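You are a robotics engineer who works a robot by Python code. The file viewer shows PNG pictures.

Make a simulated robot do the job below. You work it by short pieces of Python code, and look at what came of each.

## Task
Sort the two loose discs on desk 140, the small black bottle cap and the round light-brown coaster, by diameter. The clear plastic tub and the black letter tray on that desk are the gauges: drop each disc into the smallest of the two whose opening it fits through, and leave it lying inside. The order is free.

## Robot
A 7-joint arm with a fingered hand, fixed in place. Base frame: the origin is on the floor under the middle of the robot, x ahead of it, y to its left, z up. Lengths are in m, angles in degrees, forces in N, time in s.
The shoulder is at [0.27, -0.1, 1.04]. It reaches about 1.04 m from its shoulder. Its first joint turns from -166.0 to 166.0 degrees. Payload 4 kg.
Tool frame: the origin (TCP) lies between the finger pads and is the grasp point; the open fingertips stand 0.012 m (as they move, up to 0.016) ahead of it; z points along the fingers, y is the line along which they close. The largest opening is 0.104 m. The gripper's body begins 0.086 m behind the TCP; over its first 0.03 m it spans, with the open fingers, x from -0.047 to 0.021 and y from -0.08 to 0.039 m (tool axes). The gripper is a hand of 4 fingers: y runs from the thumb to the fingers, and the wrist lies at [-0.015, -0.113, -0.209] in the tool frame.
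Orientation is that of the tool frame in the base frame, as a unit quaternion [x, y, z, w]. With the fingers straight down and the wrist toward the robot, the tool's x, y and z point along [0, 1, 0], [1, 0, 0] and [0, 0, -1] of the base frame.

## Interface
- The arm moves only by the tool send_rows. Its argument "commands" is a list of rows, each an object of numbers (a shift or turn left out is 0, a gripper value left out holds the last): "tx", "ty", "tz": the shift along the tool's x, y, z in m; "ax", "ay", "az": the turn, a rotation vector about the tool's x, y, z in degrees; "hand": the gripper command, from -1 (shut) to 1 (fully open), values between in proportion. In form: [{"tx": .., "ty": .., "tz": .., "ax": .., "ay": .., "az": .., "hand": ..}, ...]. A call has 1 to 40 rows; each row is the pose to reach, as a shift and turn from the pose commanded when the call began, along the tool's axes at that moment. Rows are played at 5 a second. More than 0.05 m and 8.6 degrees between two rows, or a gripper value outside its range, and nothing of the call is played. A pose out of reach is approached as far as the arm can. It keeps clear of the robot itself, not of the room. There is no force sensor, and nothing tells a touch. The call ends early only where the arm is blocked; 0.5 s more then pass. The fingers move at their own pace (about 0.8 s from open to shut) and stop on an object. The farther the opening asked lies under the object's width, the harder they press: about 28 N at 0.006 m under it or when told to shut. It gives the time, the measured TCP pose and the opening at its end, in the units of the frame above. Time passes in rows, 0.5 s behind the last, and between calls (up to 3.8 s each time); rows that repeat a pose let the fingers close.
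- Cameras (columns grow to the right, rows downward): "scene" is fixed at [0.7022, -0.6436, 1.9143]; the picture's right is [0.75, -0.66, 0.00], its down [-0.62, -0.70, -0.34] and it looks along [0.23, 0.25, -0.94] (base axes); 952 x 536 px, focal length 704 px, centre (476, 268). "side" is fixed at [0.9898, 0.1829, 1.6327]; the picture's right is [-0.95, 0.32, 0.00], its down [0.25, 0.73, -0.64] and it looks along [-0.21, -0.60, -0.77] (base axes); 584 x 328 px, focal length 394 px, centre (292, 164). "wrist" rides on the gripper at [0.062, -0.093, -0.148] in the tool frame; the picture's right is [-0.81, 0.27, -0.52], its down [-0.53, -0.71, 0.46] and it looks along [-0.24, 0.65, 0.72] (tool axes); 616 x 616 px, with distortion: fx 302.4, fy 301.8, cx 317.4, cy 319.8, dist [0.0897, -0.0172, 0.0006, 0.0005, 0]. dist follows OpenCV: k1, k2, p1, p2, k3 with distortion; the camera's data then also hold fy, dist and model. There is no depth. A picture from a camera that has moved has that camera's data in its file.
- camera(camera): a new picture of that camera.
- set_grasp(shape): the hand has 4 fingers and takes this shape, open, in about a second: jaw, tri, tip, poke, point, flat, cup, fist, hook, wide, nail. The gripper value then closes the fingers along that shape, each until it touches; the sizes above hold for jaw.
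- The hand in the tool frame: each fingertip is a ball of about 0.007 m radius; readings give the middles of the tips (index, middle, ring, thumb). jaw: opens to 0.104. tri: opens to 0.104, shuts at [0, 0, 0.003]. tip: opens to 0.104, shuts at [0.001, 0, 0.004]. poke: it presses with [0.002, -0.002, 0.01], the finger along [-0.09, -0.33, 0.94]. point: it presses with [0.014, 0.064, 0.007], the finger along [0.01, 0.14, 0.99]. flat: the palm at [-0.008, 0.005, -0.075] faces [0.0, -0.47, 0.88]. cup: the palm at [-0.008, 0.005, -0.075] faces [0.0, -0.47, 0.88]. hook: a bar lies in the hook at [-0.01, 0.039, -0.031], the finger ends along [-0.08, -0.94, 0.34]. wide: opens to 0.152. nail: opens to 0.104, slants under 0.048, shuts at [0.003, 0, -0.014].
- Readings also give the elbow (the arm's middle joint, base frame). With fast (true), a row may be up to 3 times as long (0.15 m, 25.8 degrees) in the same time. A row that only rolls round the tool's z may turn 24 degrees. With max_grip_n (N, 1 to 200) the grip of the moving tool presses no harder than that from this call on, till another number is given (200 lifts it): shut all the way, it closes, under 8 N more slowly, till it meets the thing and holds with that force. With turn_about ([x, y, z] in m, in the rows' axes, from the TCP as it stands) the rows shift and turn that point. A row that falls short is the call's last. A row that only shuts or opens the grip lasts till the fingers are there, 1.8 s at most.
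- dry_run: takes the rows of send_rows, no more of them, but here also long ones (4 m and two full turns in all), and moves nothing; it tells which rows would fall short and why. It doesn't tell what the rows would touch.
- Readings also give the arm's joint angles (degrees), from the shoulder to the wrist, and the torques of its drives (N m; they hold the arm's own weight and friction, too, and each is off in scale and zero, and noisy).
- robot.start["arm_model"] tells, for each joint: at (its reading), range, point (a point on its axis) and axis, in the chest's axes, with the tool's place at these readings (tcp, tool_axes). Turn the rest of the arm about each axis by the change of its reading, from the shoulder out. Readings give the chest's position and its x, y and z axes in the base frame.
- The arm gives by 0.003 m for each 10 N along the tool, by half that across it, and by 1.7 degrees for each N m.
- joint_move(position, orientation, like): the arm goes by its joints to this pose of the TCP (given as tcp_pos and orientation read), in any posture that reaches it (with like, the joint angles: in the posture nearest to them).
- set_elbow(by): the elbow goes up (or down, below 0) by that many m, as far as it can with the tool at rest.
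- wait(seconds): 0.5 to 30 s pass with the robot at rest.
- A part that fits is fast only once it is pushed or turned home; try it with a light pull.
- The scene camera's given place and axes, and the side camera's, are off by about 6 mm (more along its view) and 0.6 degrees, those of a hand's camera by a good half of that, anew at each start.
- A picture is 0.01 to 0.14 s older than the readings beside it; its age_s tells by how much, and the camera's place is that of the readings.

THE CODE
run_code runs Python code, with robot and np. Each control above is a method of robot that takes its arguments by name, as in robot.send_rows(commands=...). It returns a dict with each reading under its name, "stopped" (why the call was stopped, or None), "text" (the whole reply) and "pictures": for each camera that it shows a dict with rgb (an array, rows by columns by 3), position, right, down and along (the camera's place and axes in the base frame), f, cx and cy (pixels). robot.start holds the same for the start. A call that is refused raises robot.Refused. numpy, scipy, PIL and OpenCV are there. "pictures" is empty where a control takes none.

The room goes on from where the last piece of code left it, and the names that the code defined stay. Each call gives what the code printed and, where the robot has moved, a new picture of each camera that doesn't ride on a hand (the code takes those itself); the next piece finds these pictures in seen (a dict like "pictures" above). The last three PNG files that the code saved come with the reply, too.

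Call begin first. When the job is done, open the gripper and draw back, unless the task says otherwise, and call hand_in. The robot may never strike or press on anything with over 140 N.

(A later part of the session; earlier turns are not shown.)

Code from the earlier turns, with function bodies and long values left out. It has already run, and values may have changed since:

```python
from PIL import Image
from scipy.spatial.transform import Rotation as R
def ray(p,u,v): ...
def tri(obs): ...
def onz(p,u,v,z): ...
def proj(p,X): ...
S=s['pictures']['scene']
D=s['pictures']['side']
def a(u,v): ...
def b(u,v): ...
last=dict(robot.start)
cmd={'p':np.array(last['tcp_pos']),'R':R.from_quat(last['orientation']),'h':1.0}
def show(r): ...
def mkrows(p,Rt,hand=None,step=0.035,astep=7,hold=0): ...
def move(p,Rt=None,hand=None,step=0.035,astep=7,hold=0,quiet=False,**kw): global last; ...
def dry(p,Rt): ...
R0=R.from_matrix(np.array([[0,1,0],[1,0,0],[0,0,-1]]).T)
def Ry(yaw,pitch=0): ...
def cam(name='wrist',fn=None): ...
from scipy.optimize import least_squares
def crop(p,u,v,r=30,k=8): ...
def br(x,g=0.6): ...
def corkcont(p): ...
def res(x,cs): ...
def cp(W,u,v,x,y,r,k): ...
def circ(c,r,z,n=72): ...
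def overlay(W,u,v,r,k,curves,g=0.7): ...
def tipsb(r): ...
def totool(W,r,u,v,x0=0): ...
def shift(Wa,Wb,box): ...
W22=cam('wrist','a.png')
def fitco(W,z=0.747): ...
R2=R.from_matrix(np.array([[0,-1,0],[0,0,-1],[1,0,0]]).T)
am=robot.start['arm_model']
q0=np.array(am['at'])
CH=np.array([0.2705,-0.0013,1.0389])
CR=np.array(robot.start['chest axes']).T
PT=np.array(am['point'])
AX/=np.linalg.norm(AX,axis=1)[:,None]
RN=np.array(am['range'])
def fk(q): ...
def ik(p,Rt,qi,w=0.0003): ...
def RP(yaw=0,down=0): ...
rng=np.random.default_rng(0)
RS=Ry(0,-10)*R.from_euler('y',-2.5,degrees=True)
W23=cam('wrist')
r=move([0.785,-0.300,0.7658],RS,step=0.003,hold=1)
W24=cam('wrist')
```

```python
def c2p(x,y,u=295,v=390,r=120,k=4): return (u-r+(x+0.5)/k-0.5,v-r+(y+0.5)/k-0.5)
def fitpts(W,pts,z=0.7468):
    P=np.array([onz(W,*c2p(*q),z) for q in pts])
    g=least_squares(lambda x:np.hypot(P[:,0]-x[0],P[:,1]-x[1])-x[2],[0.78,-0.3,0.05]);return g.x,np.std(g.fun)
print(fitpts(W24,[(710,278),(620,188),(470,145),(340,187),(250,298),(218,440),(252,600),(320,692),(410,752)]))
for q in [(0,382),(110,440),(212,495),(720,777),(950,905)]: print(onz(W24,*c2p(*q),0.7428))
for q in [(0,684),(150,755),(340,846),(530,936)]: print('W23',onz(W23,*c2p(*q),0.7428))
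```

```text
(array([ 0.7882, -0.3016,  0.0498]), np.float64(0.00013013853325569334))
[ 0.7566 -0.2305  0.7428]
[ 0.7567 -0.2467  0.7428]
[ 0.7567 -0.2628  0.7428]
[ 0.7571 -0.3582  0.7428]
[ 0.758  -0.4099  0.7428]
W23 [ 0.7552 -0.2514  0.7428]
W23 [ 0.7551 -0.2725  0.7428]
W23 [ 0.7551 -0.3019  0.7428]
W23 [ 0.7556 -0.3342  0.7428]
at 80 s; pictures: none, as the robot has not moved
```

```python
r=move([0.771,-0.300,0.7658],RS,step=0.002,hold=1)
r=move([0.776,-0.300,0.770],RS,step=0.003)
r=move([0.778,-0.300,0.81],RS,step=0.01)
r=move([0.77,-0.35,0.86],R0,step=0.02,hold=2)
W25=cam('wrist','a.png');print(fitco(W25,0.7468))
```

```text
t 83.5 pos [0.7707, -0.2985, 0.7651] q [0.704, 0.705, -0.076, -0.046] w 0.097 stop None
  joints [12.2, 42.0, -16.7, 119.9, 111.6, 20.5, -131.3] tq [0.14, -24.11, -2.42, -4.43, 0.06, 0.37, -0.05]
  err [-0.0003  0.0015 -0.0007] [ 0.0483 -0.1054 -0.1393]
t 84.6 pos [0.7767, -0.3004, 0.7691] q [0.705, 0.704, -0.076, -0.047] w 0.097 stop None
  joints [12.7, 41.8, -15.8, 119.0, 109.4, 19.5, -129.0] tq [-0.08, -24.28, -2.0, -4.78, -0.01, 0.24, -0.02]
  err [ 0.0007 -0.0004 -0.0009] [ 0.1147 -0.0281 -0.3095]
t 86.0 pos [0.7779, -0.301, 0.8094] q [0.704, 0.705, -0.076, -0.046] w 0.097 stop None
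  joints [15.8, 36.4, -11.9, 118.9, 94.2, 15.8, -115.3] tq [0.5, -22.65, -1.6, -5.62, -0.03, 0.31, -0.06]
  err [-0.0001 -0.001  -0.0006] [ 0.0483 -0.1054 -0.1393]
t 87.3 pos [0.7706, -0.3515, 0.859] q [0.706, 0.708, 0.0, 0.001] w 0.097 stop None
  joints [22.7, 31.7, -14.3, 120.6, 100.1, 26.8, -126.1] tq [-0.05, -21.55, -1.62, -5.96, 0.22, 0.36, -0.03]
  err [ 0.0006 -0.0015 -0.001 ] [-0.081  -0.081   0.1621]
(array([ 0.773 , -0.3003,  0.0496]), np.float64(0.00027456184116224667))
at 87 s; pictures: scene, side, a.png
```

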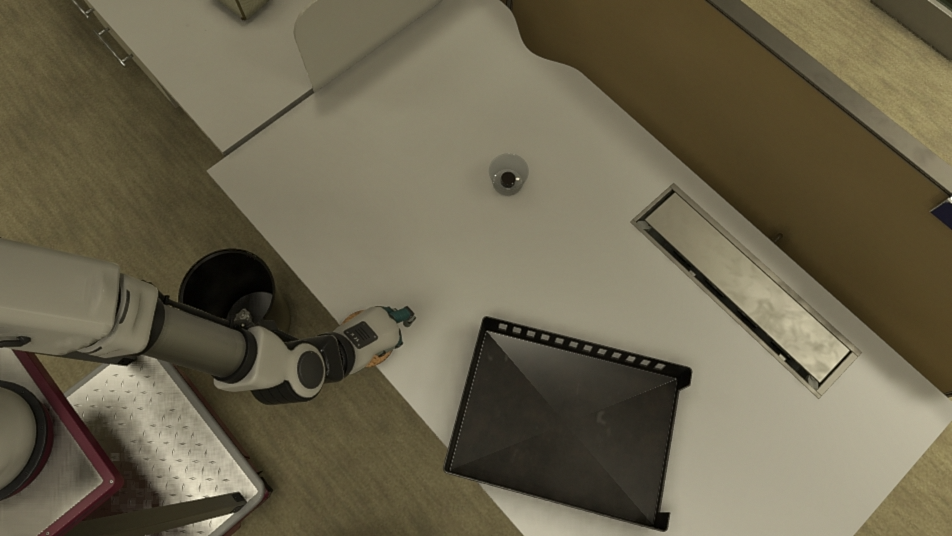

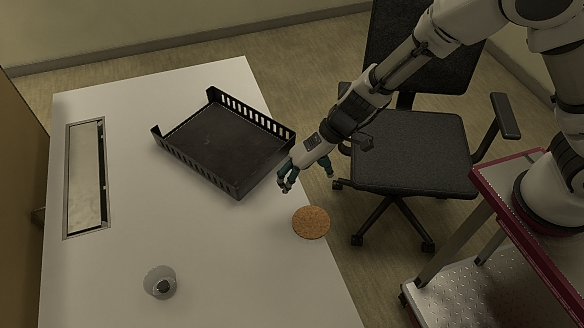

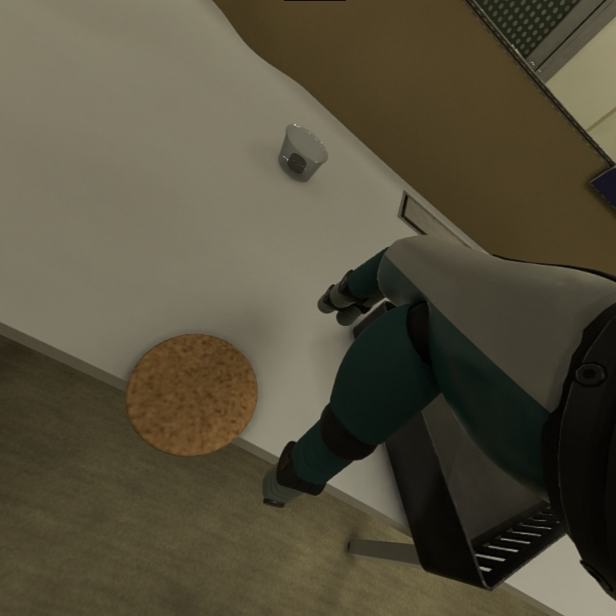

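```python
r=move([0.82,-0.33,0.97],R0,hand=0,hold=1)
qa=np.array(r['joint angles'])
pT=np.array([0.80,-0.31,0.93]);RT=RP(22,15)
qb,e=ik(pT,RT,[40,35,0,125,100,50,-7]);print(qb.round(1),e)
for f in np.linspace(0,1,7):
    p,Rr,pts=fk(qa+(qb-qa)*f);print(p.round(3),'cam',(p+Rr.apply([0.062,-0.093,-0.148])).round(2),'wrist',pts[5].round(2),'elbow',pts[3].round(2))
q=qb
for p,Rr in [([0.70,-0.32,0.86],RP(22,5)),([0.69,-0.32,0.745],RP(22)),([0.738,-0.305,0.745],RP(22)),([0.75,-0.305,0.87],RP(22)),([0.88,-0.58,0.88],RP(-30,25)),([0.88,-0.58,0.79],RP(-30,30))]:
    q,e=ik(np.array(p),Rr,q);print(q.round(0),round(e,4),fk(q)[2][3].round(2),fk(q)[2][5].round(2))
for uv in [(122,487),(0,308),(45,536)]: print('cart',onz(S,*uv,0.75))
print(tri([(S,122,487),(D,470,171)]))
```

```text
t 90.9 pos [0.8189, -0.3304, 0.9701] q [0.706, 0.708, -0.001, 0.0] w 0.0514 stop None
  joints [13.7, 23.7, -19.4, 111.6, 66.7, 27.1, -85.9] tq [0.09, -20.61, -1.92, -7.41, 0.23, -0.13, -0.1]
  err [-0.0011 -0.0004  0.0001] [-0.081   0.081   0.1621]
[ 28.4  27.1  -8.6 123.4  81.1  35.6  51.1] 3.2780277339258364e-07
[ 0.816 -0.329  0.973] cam [ 0.72 -0.27  1.12] wrist [ 0.7  -0.34  1.18] elbow [ 0.47 -0.16  1.41]
[ 0.811 -0.31   0.962] cam [ 0.74 -0.27  1.13] wrist [ 0.69 -0.35  1.17] elbow [ 0.47 -0.17  1.41]
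[ 0.809 -0.296  0.957] cam [ 0.75 -0.29  1.13] wrist [ 0.68 -0.35  1.15] elbow [ 0.47 -0.18  1.41]
[ 0.81  -0.29   0.953] cam [ 0.76 -0.32  1.13] wrist [ 0.67 -0.36  1.14] elbow [ 0.47 -0.19  1.41]
[ 0.81  -0.292  0.949] cam [ 0.76 -0.35  1.12] wrist [ 0.66 -0.36  1.12] elbow [ 0.47 -0.2   1.4 ]
[ 0.808 -0.3    0.942] cam [ 0.74 -0.39  1.09] wrist [ 0.65 -0.36  1.11] elbow [ 0.47 -0.2   1.4 ]
[ 0.8  -0.31  0.93] cam [ 0.71 -0.41  1.06] wrist [ 0.63 -0.36  1.09] elbow [ 0.47 -0.21  1.4 ]
[ 39.  37. -12. 137. 103.  53.  12.] 0.0 [ 0.49 -0.29  1.36] [ 0.51 -0.38  0.99]
[ 43.  58. -10. 132. 113.  64.  -6.] 0.0 [ 0.54 -0.36  1.23] [ 0.49 -0.38  0.86]
[ 39.  57.  -7. 128. 117.  60.  -3.] 0.0 [ 0.56 -0.34  1.23] [ 0.54 -0.37  0.86]
[ 37.  38.  -7. 133. 108.  54.  12.] 0.0 [ 0.5  -0.28  1.35] [ 0.55 -0.37  0.98]
[ 53.  49.  23.  87. 147. -21.  16.] 0.0 [ 0.49 -0.37  1.29] [ 0.76 -0.5   1.07]
[ 51.  57.  20.  83. 146. -22.  16.] 0.0 [ 0.52 -0.38  1.24] [ 0.78 -0.5   0.99]
cart [ 0.3194 -0.2326  0.75  ]
cart [0.3206 0.1606 0.75  ]
cart [ 0.1916 -0.2158  0.75  ]
(array([ 0.3512, -0.2657,  0.8401]), [np.float64(0.0022949778190166567), np.float64(0.002294977819016593)])
at 91 s; pictures: scene, side
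```

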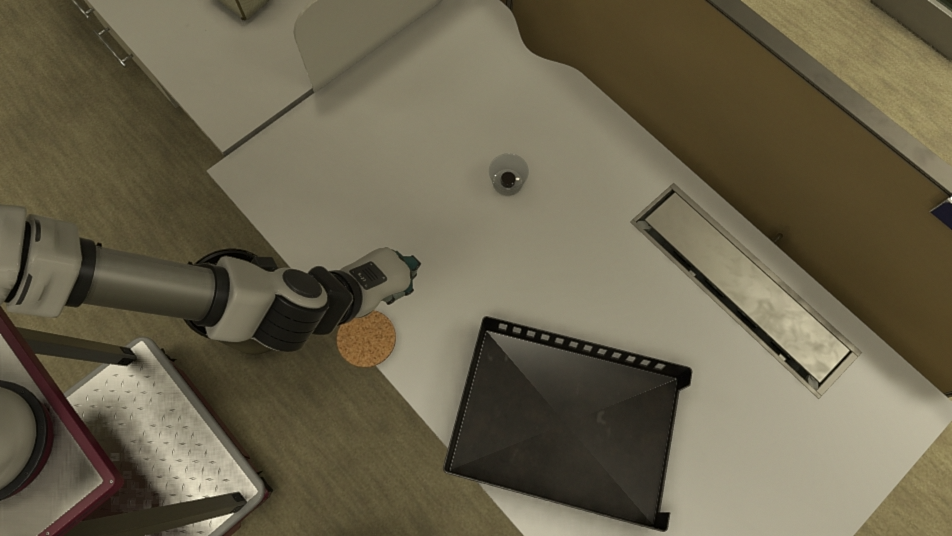

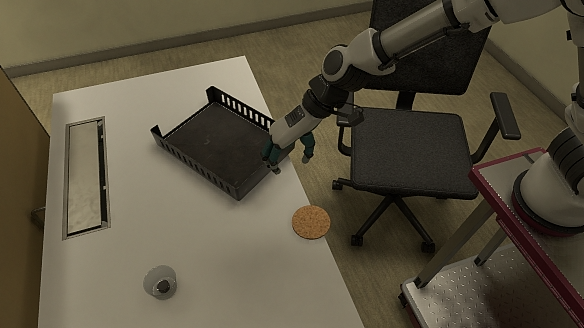

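```python
r=robot.joint_move(position=[float(x) for x in pT],orientation=[float(x) for x in RT.as_quat()],like=[float(x) for x in qb]);show(r);last=r
cmd['p']=pT.copy();cmd['R']=RT
print(np.array(r['tcp_pos'])-pT,np.degrees((R.from_quat(r['orientation'])*RT.inv()).as_rotvec()))
r=move([0.695,-0.326,0.85],RP(22,5),step=0.02,hold=2)
W26=cam('wrist','a.png')
```

```text
t 94.1 pos [0.8007, -0.3099, 0.9296] q [0.658, -0.445, 0.339, -0.504] w 0.0521 stop None
  joints [27.1, 26.7, -10.1, 123.8, 81.3, 36.2, 51.1] tq [0.63, -20.01, -1.28, -5.98, 0.16, 0.45, -0.11]
[ 0.0007  0.0001 -0.0004] [ 0.0572  0.2313 -0.0334]
t 95.9 pos [0.6951, -0.3258, 0.8493] q [0.61, -0.415, 0.377, -0.56] w 0.0521 stop None
  joints [42.3, 37.7, -9.2, 136.7, 102.6, 51.9, 9.7] tq [-0.03, -21.04, -1.05, -2.6, -0.1, 0.71, -0.12]
  err [ 0.0001  0.0002 -0.0007] [ 0.2275  0.1805 -0.2021]
at 96 s; pictures: scene, side, a.png
```

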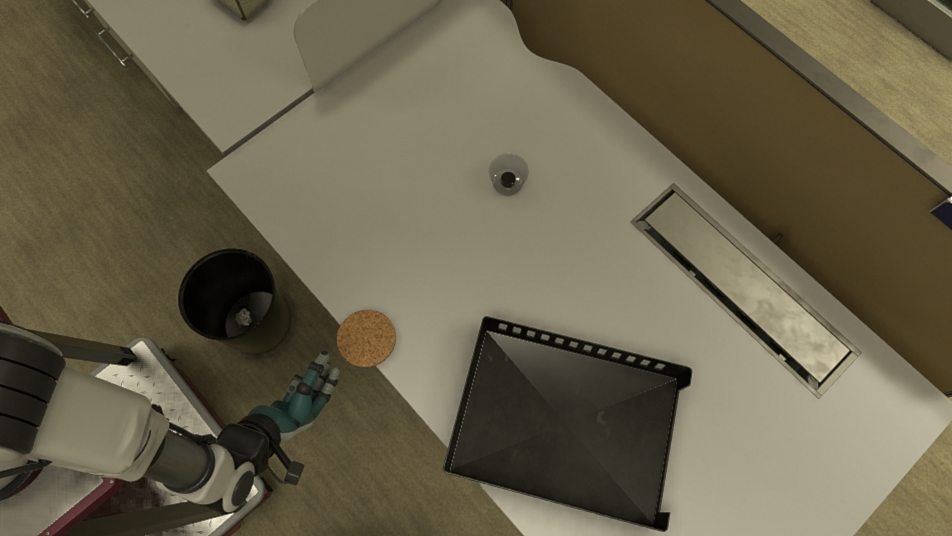

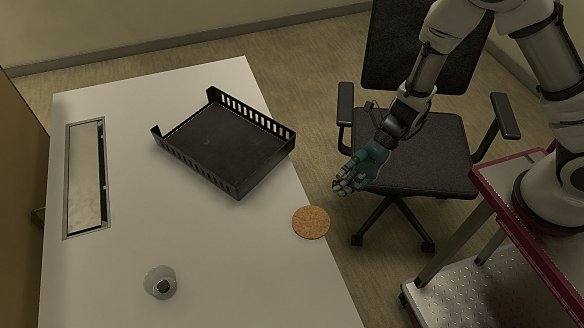

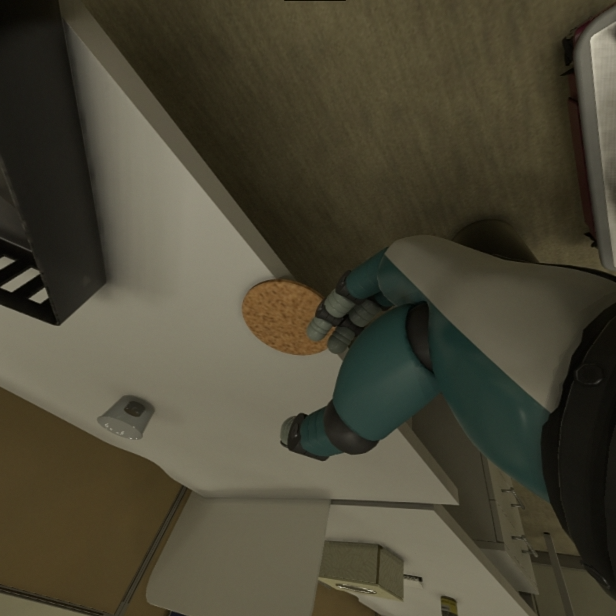

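```python
RQ=RP(22,0)
move([0.695,-0.326,0.79],RQ,step=0.02,hand=-0.3)
r=move([0.695,-0.326,0.746],RQ,step=0.01,hold=2);print(tipsb(r))
W27=cam('wrist')
CO=np.array([0.773,-0.3003,0.7468])
edge=np.stack([np.full(40,0.756),np.linspace(-0.4,-0.2,40),np.full(40,0.7428)],1)
cc=[circ(CO,0.0497,0.7468),edge]+[t[None] for t in tipsb(last)]
Image.fromarray(overlay(W27,275,390,120,4,cc)).save('a.png')
```

```text
t 97.0 pos [0.695, -0.3258, 0.7914] q [-0.586, 0.395, -0.395, 0.586] w 0.0365 stop None
  joints [44.9, 50.0, -7.7, 134.0, 109.1, 59.8, -2.1] tq [0.26, -22.79, -0.88, -0.71, -0.08, 0.83, -0.17]
  err [0.     0.0002 0.0014] [-0.     -0.      0.0352]
t 98.5 pos [0.6962, -0.3246, 0.7448] q [0.587, -0.396, 0.395, -0.586] w 0.0372 stop None
  joints [45.2, 57.0, -7.2, 131.1, 112.0, 61.4, -6.4] tq [-0.1, -24.31, -0.86, -0.16, -0.17, 0.81, -0.1]
  err [ 0.0012  0.0014 -0.0012] [-0.0219  0.1124  0.0133]
[[ 0.7032 -0.3317  0.7195]
 [ 0.6969 -0.3145  0.7193]
 [ 0.6362 -0.3222  0.7516]
 [ 0.6991 -0.3234  0.7708]]
at 99 s; pictures: scene, side, a.png
```

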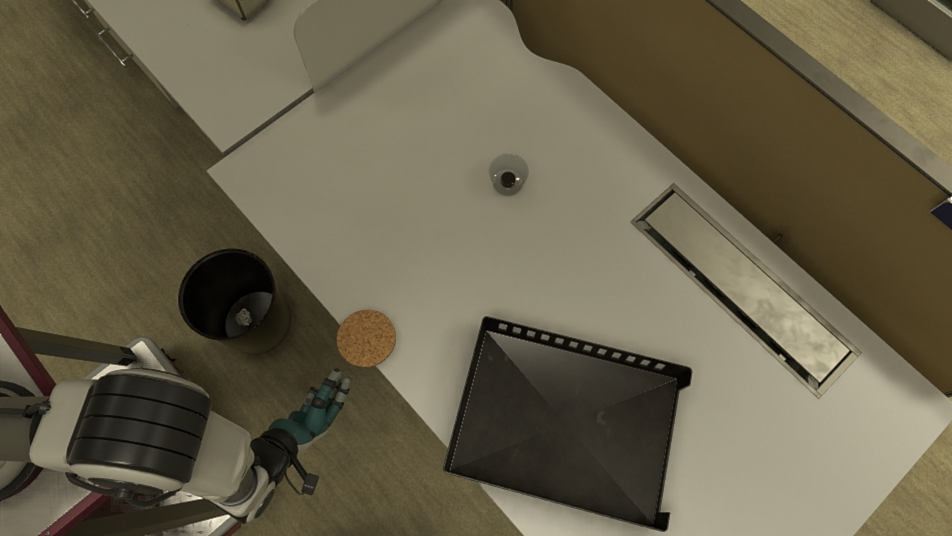

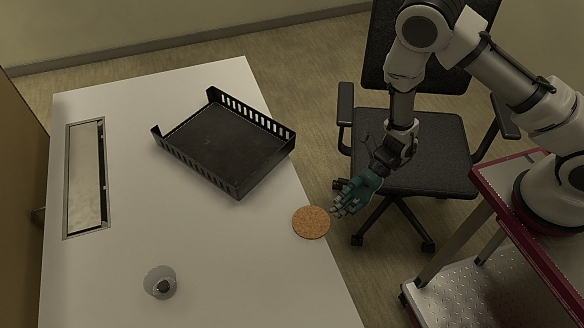

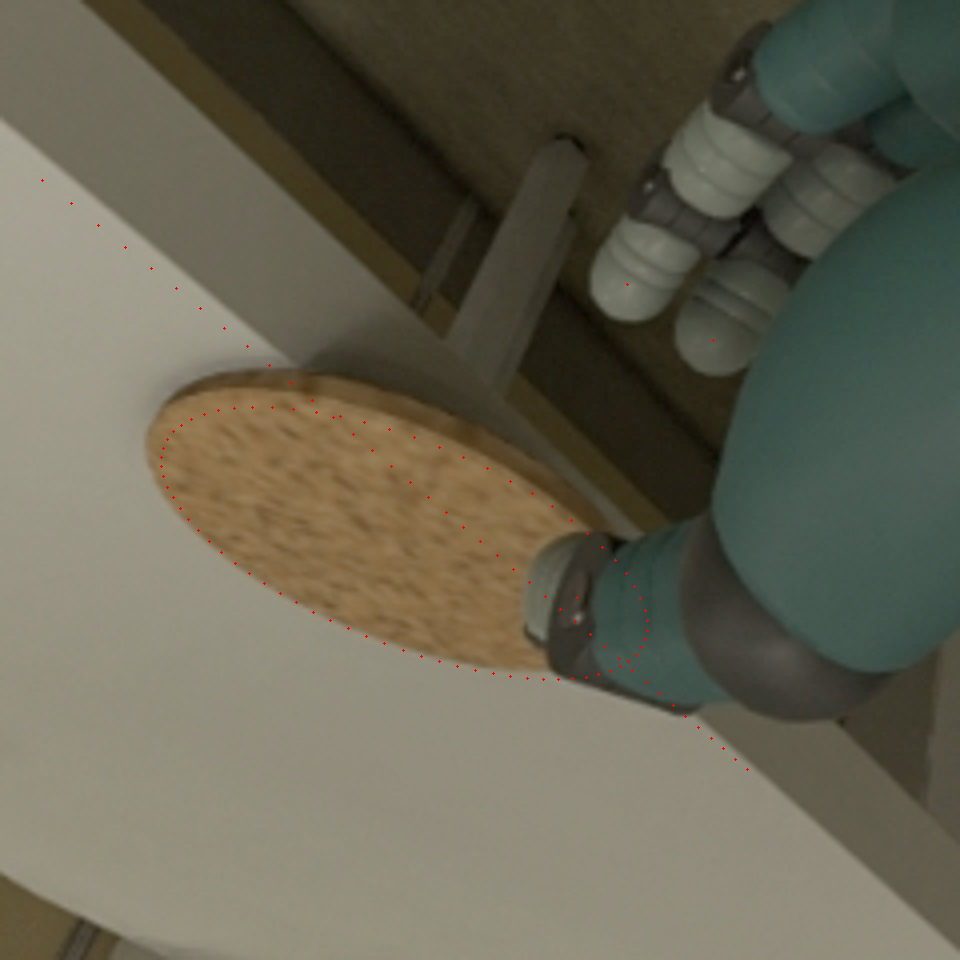

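```python
r=move([0.7345,-0.310,0.746],RQ,step=0.005,hold=2);print(tipsb(r))
W28=cam('wrist')
cc=[circ(CO,0.0497,0.7468),edge]+[t[None] for t in tipsb(last)]
Image.fromarray(overlay(W28,295,390,120,4,cc)).save('a.png')
p=cam('side');Image.fromarray(br(crop(p,320,215,40,12))).save('b.png')
p=cam('scene');Image.fromarray(br(crop(p,358,350,48,10))).save('c.png')
```

```text
t 100.8 pos [0.7344, -0.3097, 0.7456] q [0.587, -0.396, 0.395, -0.586] w 0.0372 stop None
  joints [41.6, 56.7, -4.6, 129.0, 116.1, 58.8, -4.3] tq [0.42, -24.53, -0.53, -0.6, -0.21, 0.91, -0.17]
  err [-0.0001  0.0003 -0.0004] [-0.0219  0.1124  0.0133]
[[ 0.7414 -0.3168  0.7203]
 [ 0.7351 -0.2996  0.7201]
 [ 0.6744 -0.3073  0.7524]
 [ 0.7373 -0.3085  0.7716]]
at 101 s; pictures: scene, side, a.png, b.png, c.png
```

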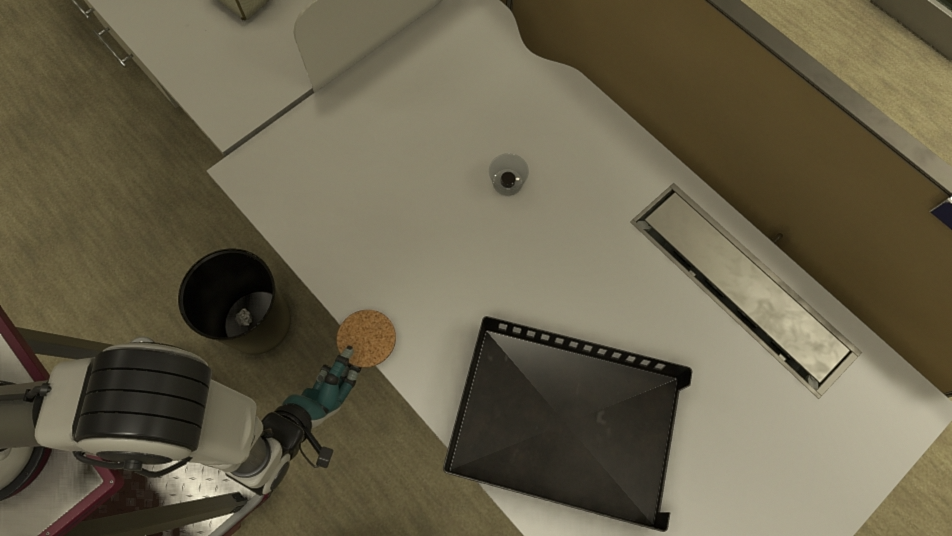

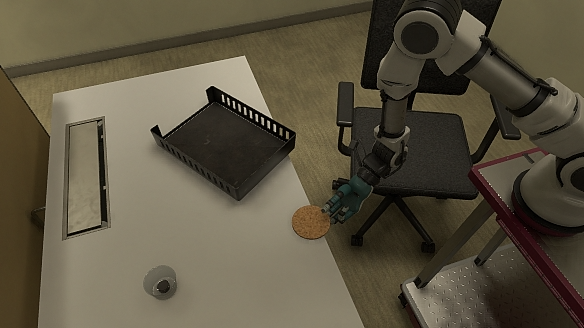

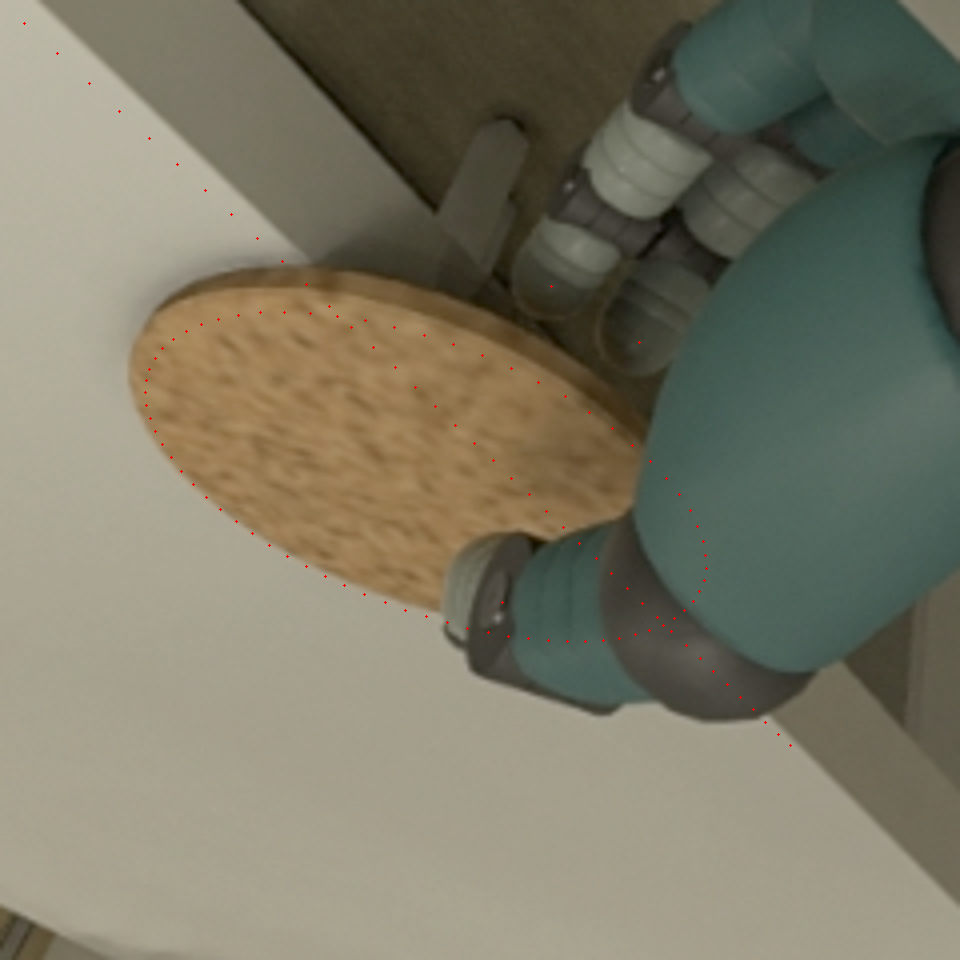

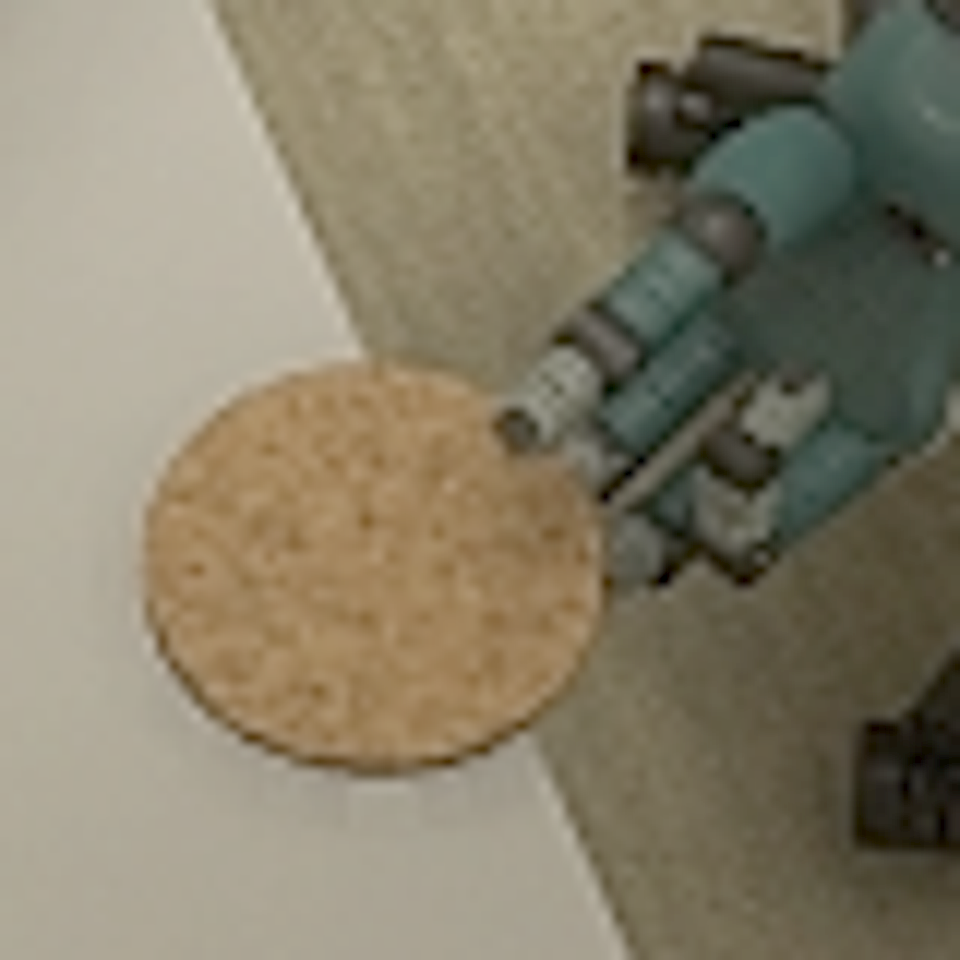

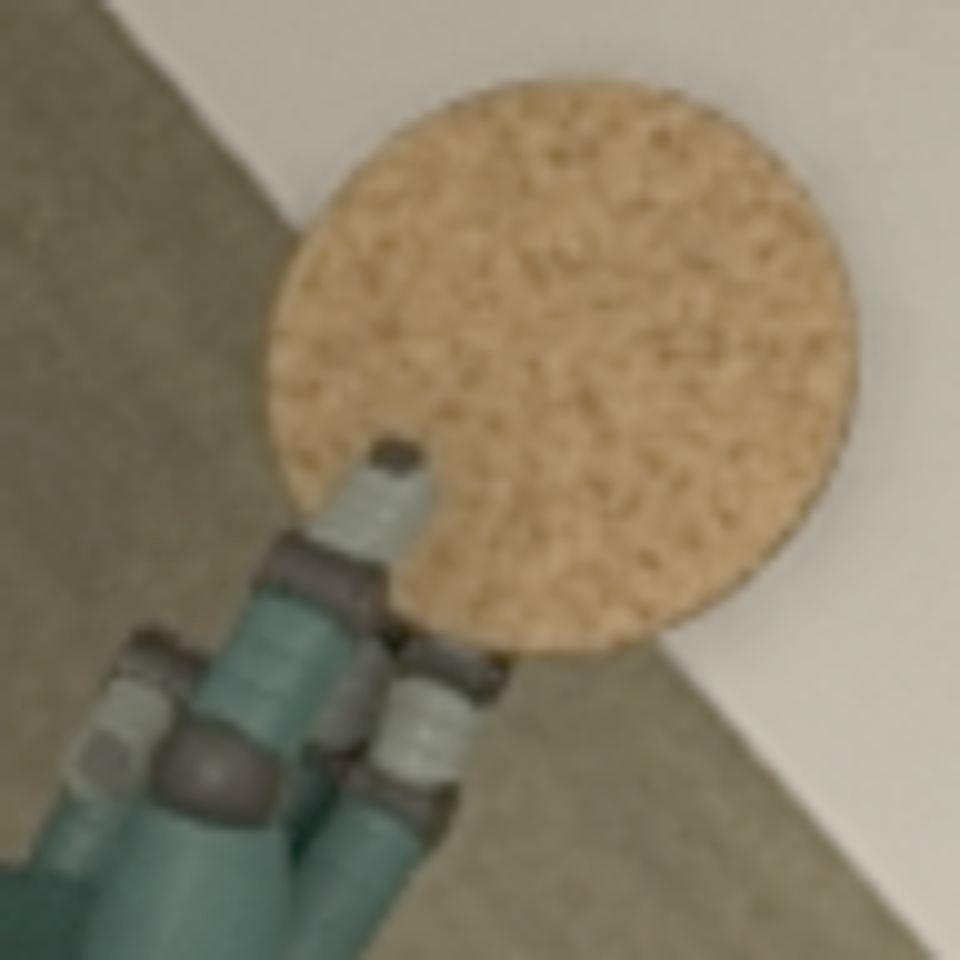

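```python
r=move([0.7352,-0.3097,0.7455],RQ,hand=-0.7,hold=3,max_grip_n=12);print(r['fingertips'])
r=move(cmd['p'],hand=-1,hold=6);print(r['fingertips'])
W29=cam('wrist');Image.fromarray(overlay(W29,295,390,120,4,[])).save('a.png')
r=move([0.7352,-0.3097,0.760],RQ,step=0.003,hold=2);print(r['fingertips'])
W30=cam('wrist');Image.fromarray(overlay(W30,295,390,120,4,[])).save('b.png')
```

```text
t 102.7 pos [0.7363, -0.3089, 0.7449] q [0.586, -0.397, 0.396, -0.585] w 0.0139 stop None
  joints [41.5, 56.8, -4.6, 128.8, 116.2, 58.8, -4.2] tq [0.23, -24.35, -0.5, -0.86, -0.18, 0.91, -0.13]
  err [ 0.0011  0.0008 -0.0006] [-0.0219  0.1125 -0.2116]
[[0.0086, 0.015, 0.0041], [-0.0088, 0.0149, 0.0039], [-0.0246, -0.007, -0.0557], [0.0001, -0.017, 0.0045]]
t 104.7 pos [0.7363, -0.3089, 0.7449] q [0.586, -0.396, 0.395, -0.586] w 0.0009 stop None
  joints [41.5, 56.8, -4.6, 128.8, 116.2, 58.8, -4.2] tq [0.21, -24.54, -0.36, -0.81, -0.16, 0.9, -0.14]
  err [ 0.0011  0.0008 -0.0006] [ 0.0453  0.0672 -0.032 ]
[[0.0094, 0.0061, 0.0041], [-0.0083, 0.0077, 0.0041], [-0.025, -0.0061, -0.0653], [-0.001, -0.009, 0.0028]]
t 106.2 pos [0.737, -0.3093, 0.7606] q [0.587, -0.396, 0.395, -0.586] w 0.001 stop None
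  joints [41.4, 54.5, -4.6, 129.9, 115.4, 58.1, -2.9] tq [0.14, -24.15, -0.41, -0.82, -0.22, 0.88, -0.08]
  err [0.0018 0.0004 0.0006] [-0.0219  0.1124  0.0133]
[[0.0094, 0.0061, 0.0041], [-0.0083, 0.0077, 0.0041], [-0.0254, -0.0048, -0.0651], [-0.001, -0.009, 0.0028]]
at 106 s; pictures: scene, side, a.png, b.png
```

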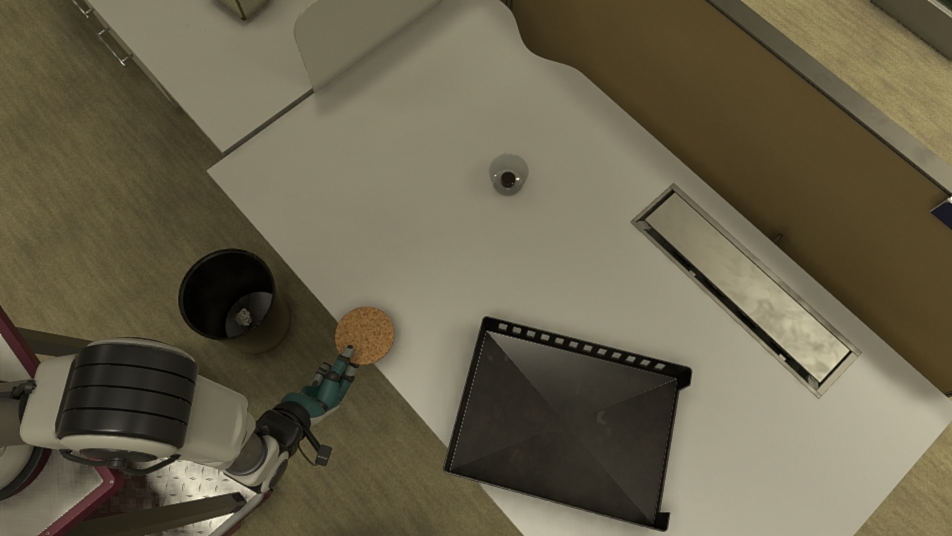

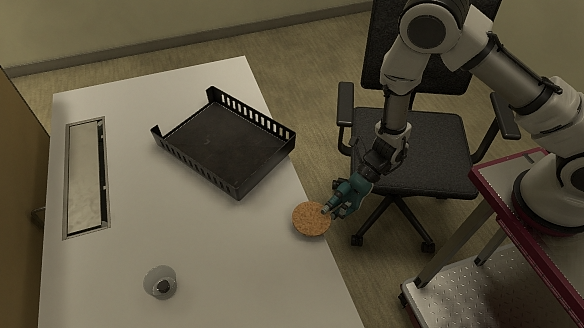

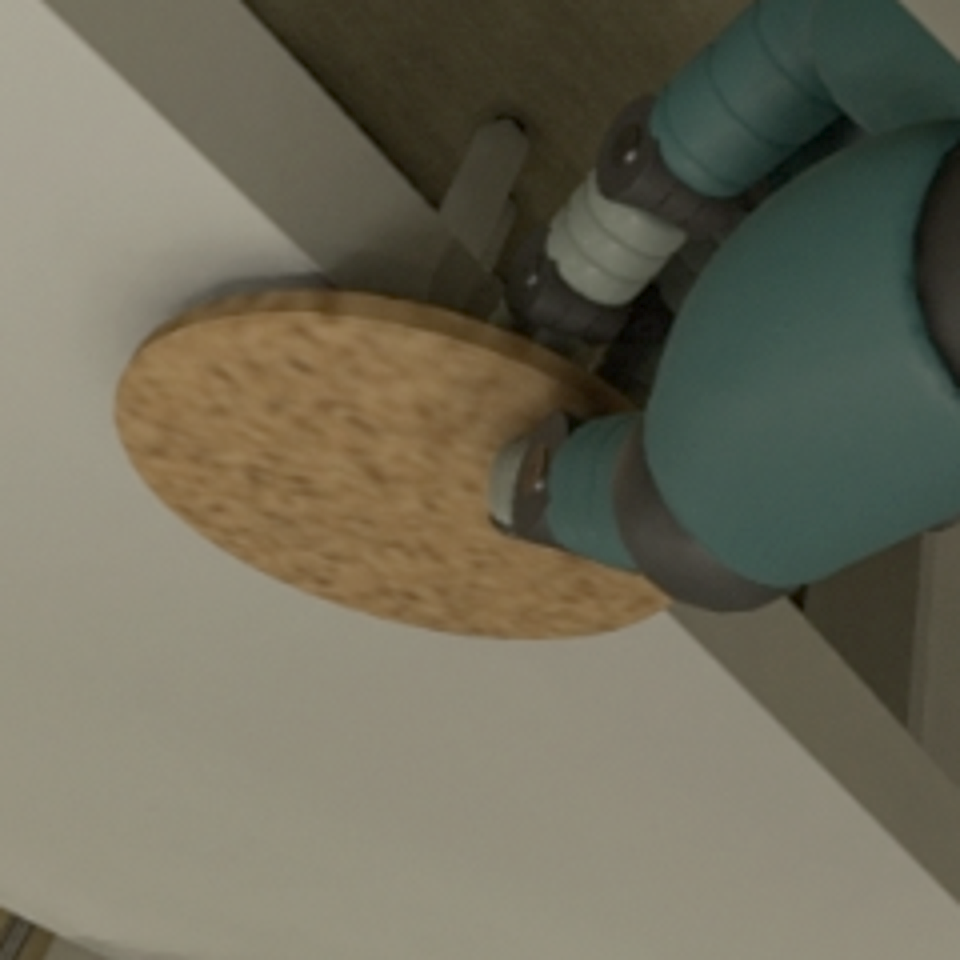

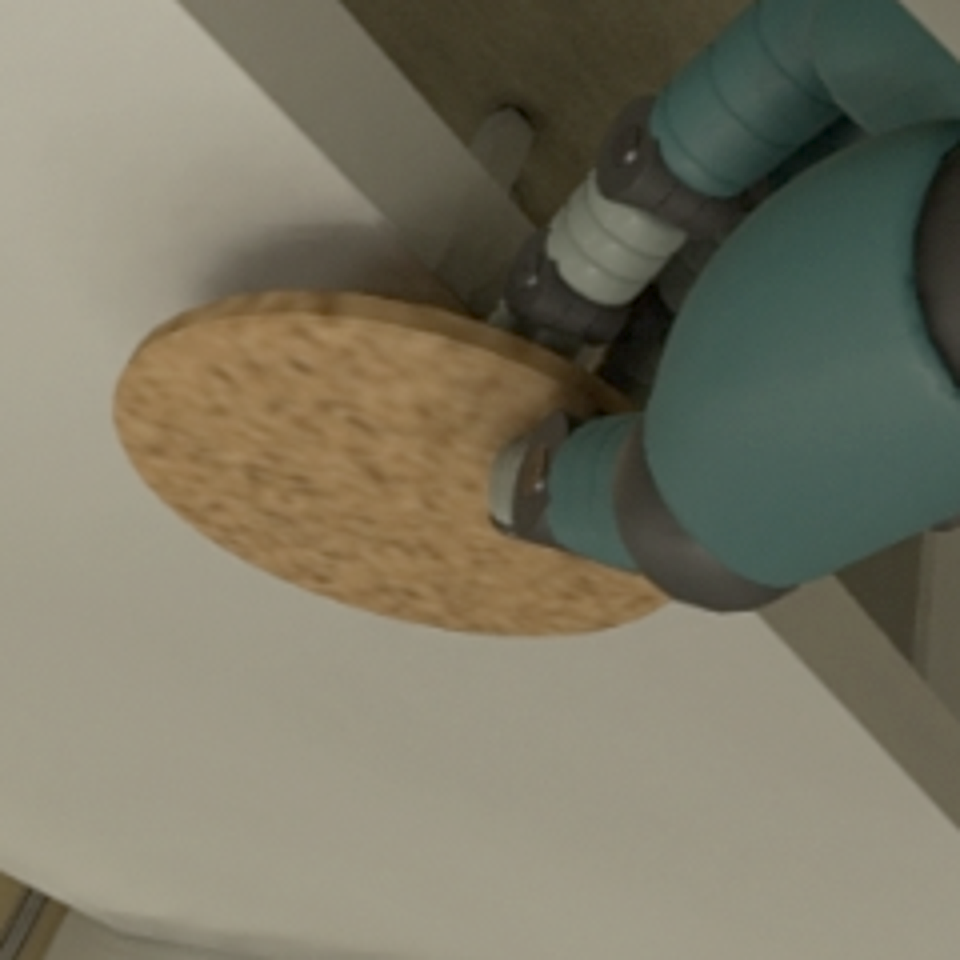

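```python
r=move([0.7352,-0.3097,0.80],RQ,step=0.008)
r=move([0.75,-0.3097,0.88],RQ,step=0.015)
r=move([0.83,-0.33,0.90],RP(10,10),step=0.015,astep=3,hold=1)
W31=cam('wrist','a.png')
dry([0.90,-0.59,0.91],RP(-40,35))
q=np.array(last['joint angles'])
for p,Rr in [([0.90,-0.59,0.91],RP(-40,35)),([0.91,-0.61,0.81],RP(-40,45))]:
    q,e=ik(np.array(p),Rr,q);print(q.round(0),round(e,4),fk(q)[2][3].round(2),fk(q)[2][5].round(2))
```

```text
t 107.7 pos [0.736, -0.3093, 0.8002] q [0.587, -0.396, 0.395, -0.586] w 0.0017 stop None
  joints [41.4, 48.4, -4.9, 132.1, 112.7, 56.4, 1.2] tq [0.3, -23.46, -0.55, -1.59, -0.17, 0.86, -0.15]
  err [0.0008 0.0004 0.0002] [-0.0219  0.1124  0.0133]
t 109.3 pos [0.7509, -0.3089, 0.8805] q [0.587, -0.396, 0.395, -0.585] w 0.0017 stop None
  joints [40.2, 36.2, -4.5, 133.3, 106.0, 51.7, 13.6] tq [0.34, -20.64, -0.42, -3.29, 0.15, 1.0, -0.21]
  err [0.0009 0.0008 0.0005] [-0.0891  0.1578 -0.032 ]
t 111.2 pos [0.8294, -0.33, 0.9004] q [0.586, -0.492, 0.416, -0.492] w 0.0013 stop None
  joints [31.4, 31.9, -2.6, 124.6, 109.5, 31.1, 33.7] tq [0.45, -21.85, -0.45, -5.05, 0.0, 0.76, -0.14]
  err [-0.0006  0.      0.0004] [-0.1591 -0.2289 -0.1978]
every row is in reach
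fingertips at the last pose, as now bent (base frame): [[0.894, -0.597, 0.903], [0.905, -0.583, 0.902], [0.877, -0.538, 0.951], [0.906, -0.595, 0.916]]
[ 49.  52.  23.  71. 152. -44.  21.] 0.0 [ 0.52 -0.36  1.27] [ 0.83 -0.51  1.12]
[ 47.  67.  23.  53. 154. -56.  15.] 0.0 [ 0.56 -0.38  1.17] [ 0.87 -0.55  1.04]
at 111 s; pictures: scene, side, a.png
```

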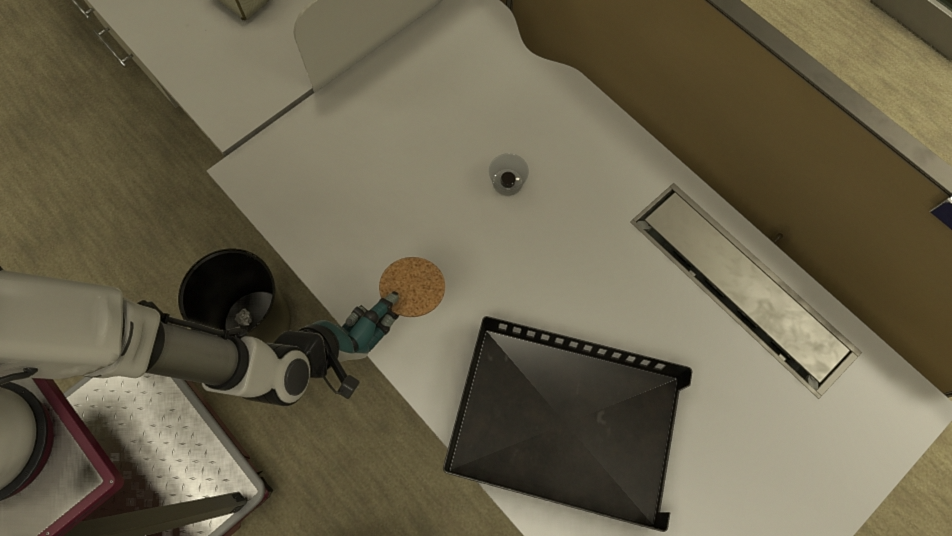

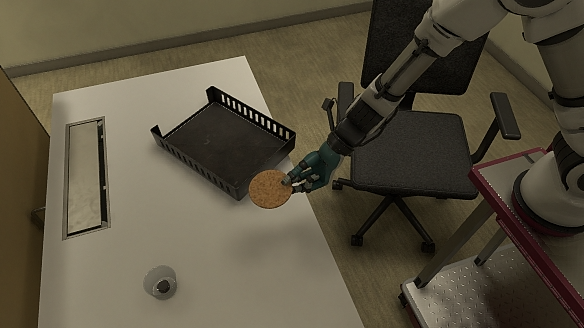

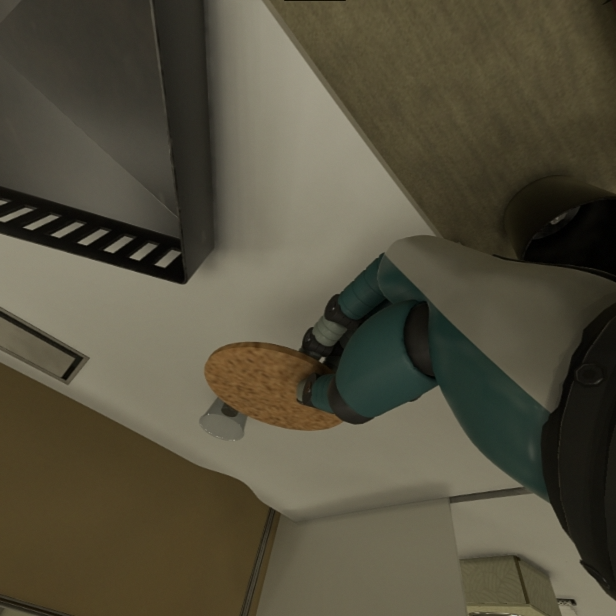

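```python
r=move([0.87,-0.48,0.92],RP(-15,20),step=0.015,astep=3,hold=1)
W32=cam('wrist','a.png')
r=move([0.90,-0.60,0.91],RP(-35,35),step=0.015,astep=3,hold=2)
W33=cam('wrist','b.png')
```

```text
t 113.9 pos [0.8701, -0.4792, 0.9197] q [-0.496, 0.651, -0.456, 0.349] w 0.0011 stop None
  joints [24.1, 36.5, -15.4, 104.0, 68.9, 20.8, 99.3] tq [0.6, -24.64, -2.45, -7.36, 0.02, -0.15, -0.17]
  err [ 0.0001  0.0008 -0.0003] [ 0.0847 -0.1358 -0.3099]
t 116.5 pos [0.9001, -0.6002, 0.9089] q [-0.408, 0.787, -0.411, 0.212] w 0.0011 stop None
  joints [16.4, 56.6, -41.5, 70.5, 47.0, 49.8, 150.4] tq [-0.09, -31.16, -5.74, -7.12, 0.05, -0.43, -0.15]
  err [ 0.0001 -0.0002 -0.0011] [-0.1368 -0.0264 -0.2437]
at 116 s; pictures: scene, side, a.png, b.png
```

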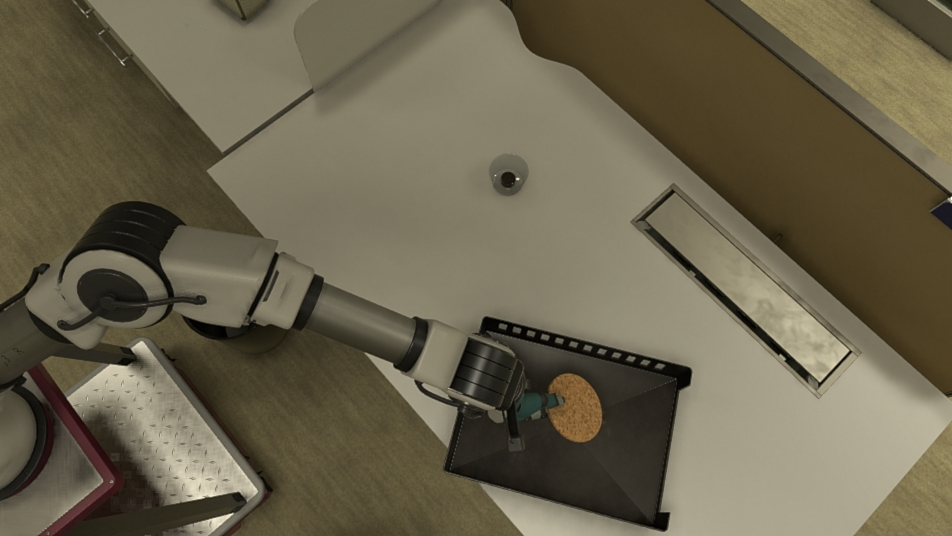

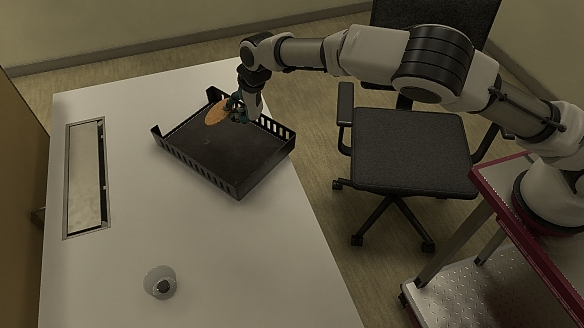

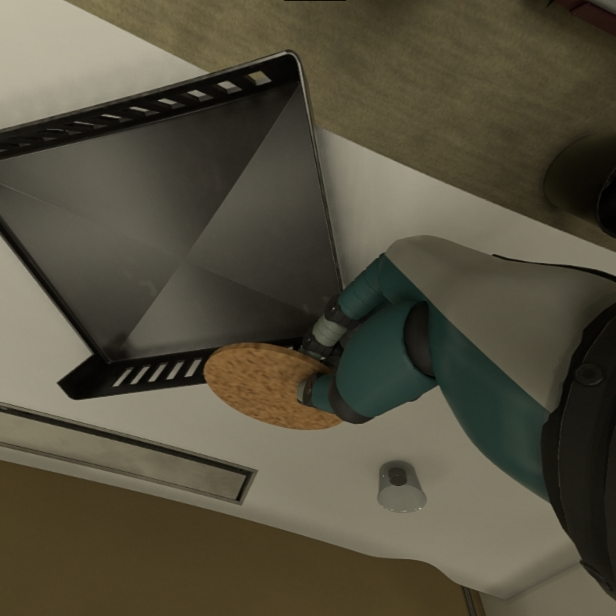

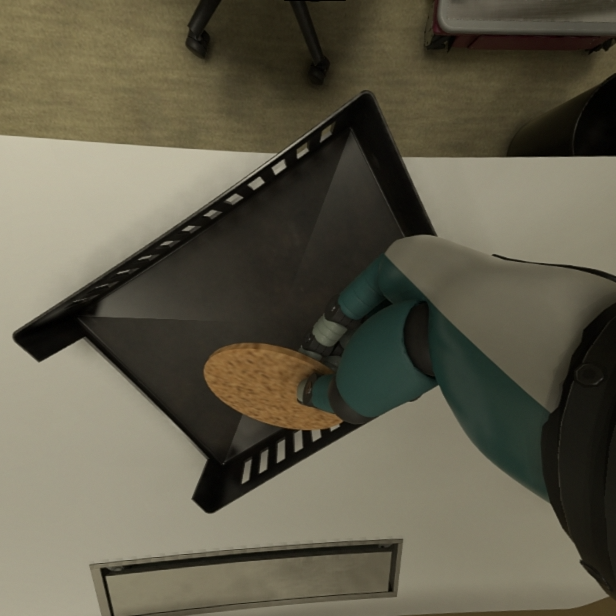

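```python
print('B',tri([(W32,298,86),(W33,351,129)]))
print('C',tri([(W32,110,361),(W33,222,462)]))
print('centre',tri([(W32,185,262),(W31,0,57)]),onz(W32,185,262,0.747))
# coaster in tool frame
Rr=R.from_quat(last['orientation']);tp=np.array(last['tcp_pos'])
pts=[(204.5,370),(215,351),(250,346.5),(230,406),(265,424),(300,430),(335,426),(290,353)]
P=[]
for uv in pts:
    o,d=ray(W33,*uv);o=Rr.inv().apply(o-tp);d=Rr.inv().apply(d);P.append(o+d*(-0.003-o[1])/d[1])
P=np.array(P)
g=least_squares(lambda x:np.hypot(P[:,0]-x[0],P[:,2]-x[1])-x[2],[0,0.04,0.05]);print(g.x,np.std(g.fun))
RD=RP(-35,42)
dry([0.905,-0.61,0.81],RD)
q,e=ik(np.array([0.905,-0.61,0.81]),RD,last['joint angles']);print(q.round(0),e)
```

```text
B (array([ 0.7363, -0.5603,  0.751 ]), [np.float64(0.00026426265544417005), np.float64(0.00026426265544437626)])
C (array([ 1.1135, -0.7104,  0.7431]), [np.float64(8.165226219755427e-05), np.float64(8.16522621974621e-05)])
centre (array([ 0.9377, -0.6396,  0.7242]), [np.float64(0.0012931911835048567), np.float64(0.0012931911835049805)]) [ 0.9237 -0.6314  0.747 ]
[0.009  0.0451 0.0535] 0.0030489913768903137
every row is in reach
fingertips at the last pose, as now bent (base frame): [[0.899, -0.617, 0.803], [0.909, -0.602, 0.802], [0.882, -0.563, 0.856], [0.912, -0.615, 0.815]]
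[ 21.  68. -40.  59.  47.  55. 154.] 5.627995387108332e-08
at 116 s; pictures: scene, side
```

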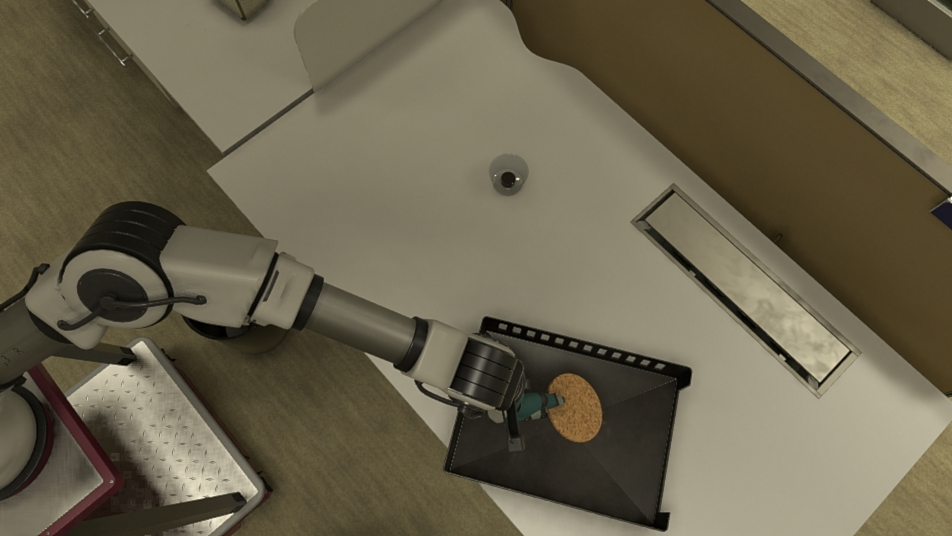

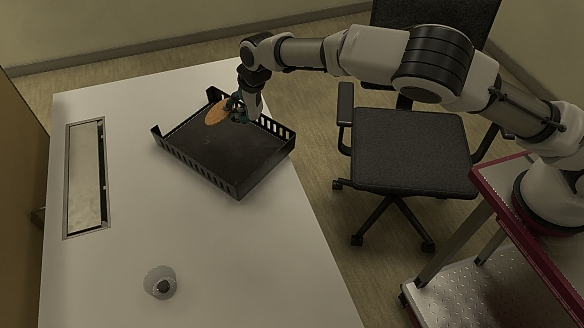

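```python
RD=RP(-38,40)
q,e=ik(np.array([0.925,-0.63,0.81]),RD,last['joint angles']);print(q.round(0),e)
r=move([0.925,-0.63,0.86],RD,step=0.012,astep=3)
assert not r['stopped']
r=move([0.925,-0.63,0.815],RD,step=0.006,hold=1)
W34=cam('wrist','a.png')
r=move([0.925,-0.63,0.806],RD,step=0.002,hold=1)
W35=cam('wrist');Image.fromarray(overlay(W35,295,390,120,4,[],0.55)).save('b.png')
print(shift(W34,W35,(215,355,280,400)))
```

```text
[ 22.  72. -41.  51.  47.  56. 160.] 1.0531896373183536e-07
t 118.7 pos [0.9256, -0.6306, 0.8596] q [-0.399, 0.814, -0.379, 0.186] w 0.0011 stop None
  joints [21.9, 67.9, -42.1, 51.8, 45.4, 59.6, 160.3] tq [0.46, -33.28, -5.81, -7.16, -0.15, -0.19, -0.07]
  err [ 0.0006 -0.0006 -0.0004] [0.051  0.0314 0.2354]
t 120.6 pos [0.9254, -0.6298, 0.8152] q [-0.4, 0.814, -0.379, 0.185] w 0.0011 stop None
  joints [22.0, 70.6, -40.6, 53.0, 46.4, 55.8, 159.3] tq [-0.02, -34.88, -5.67, -6.78, -0.01, -0.33, -0.14]
  err [0.0004 0.0002 0.0002] [-0.0157  0.1683  0.2851]
t 121.9 pos [0.9248, -0.6299, 0.8066] q [-0.4, 0.814, -0.379, 0.185] w 0.0011 stop None
  joints [22.2, 71.2, -40.3, 53.1, 46.6, 55.1, 159.1] tq [0.18, -34.4, -5.55, -6.57, -0.03, -0.35, -0.13]
  err [-0.0002  0.0001  0.0006] [-0.0157  0.1683  0.2851]
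(0.998, array([-0.0288,  0.0217], dtype=float32))
at 122 s; pictures: scene, side, a.png, b.png
```

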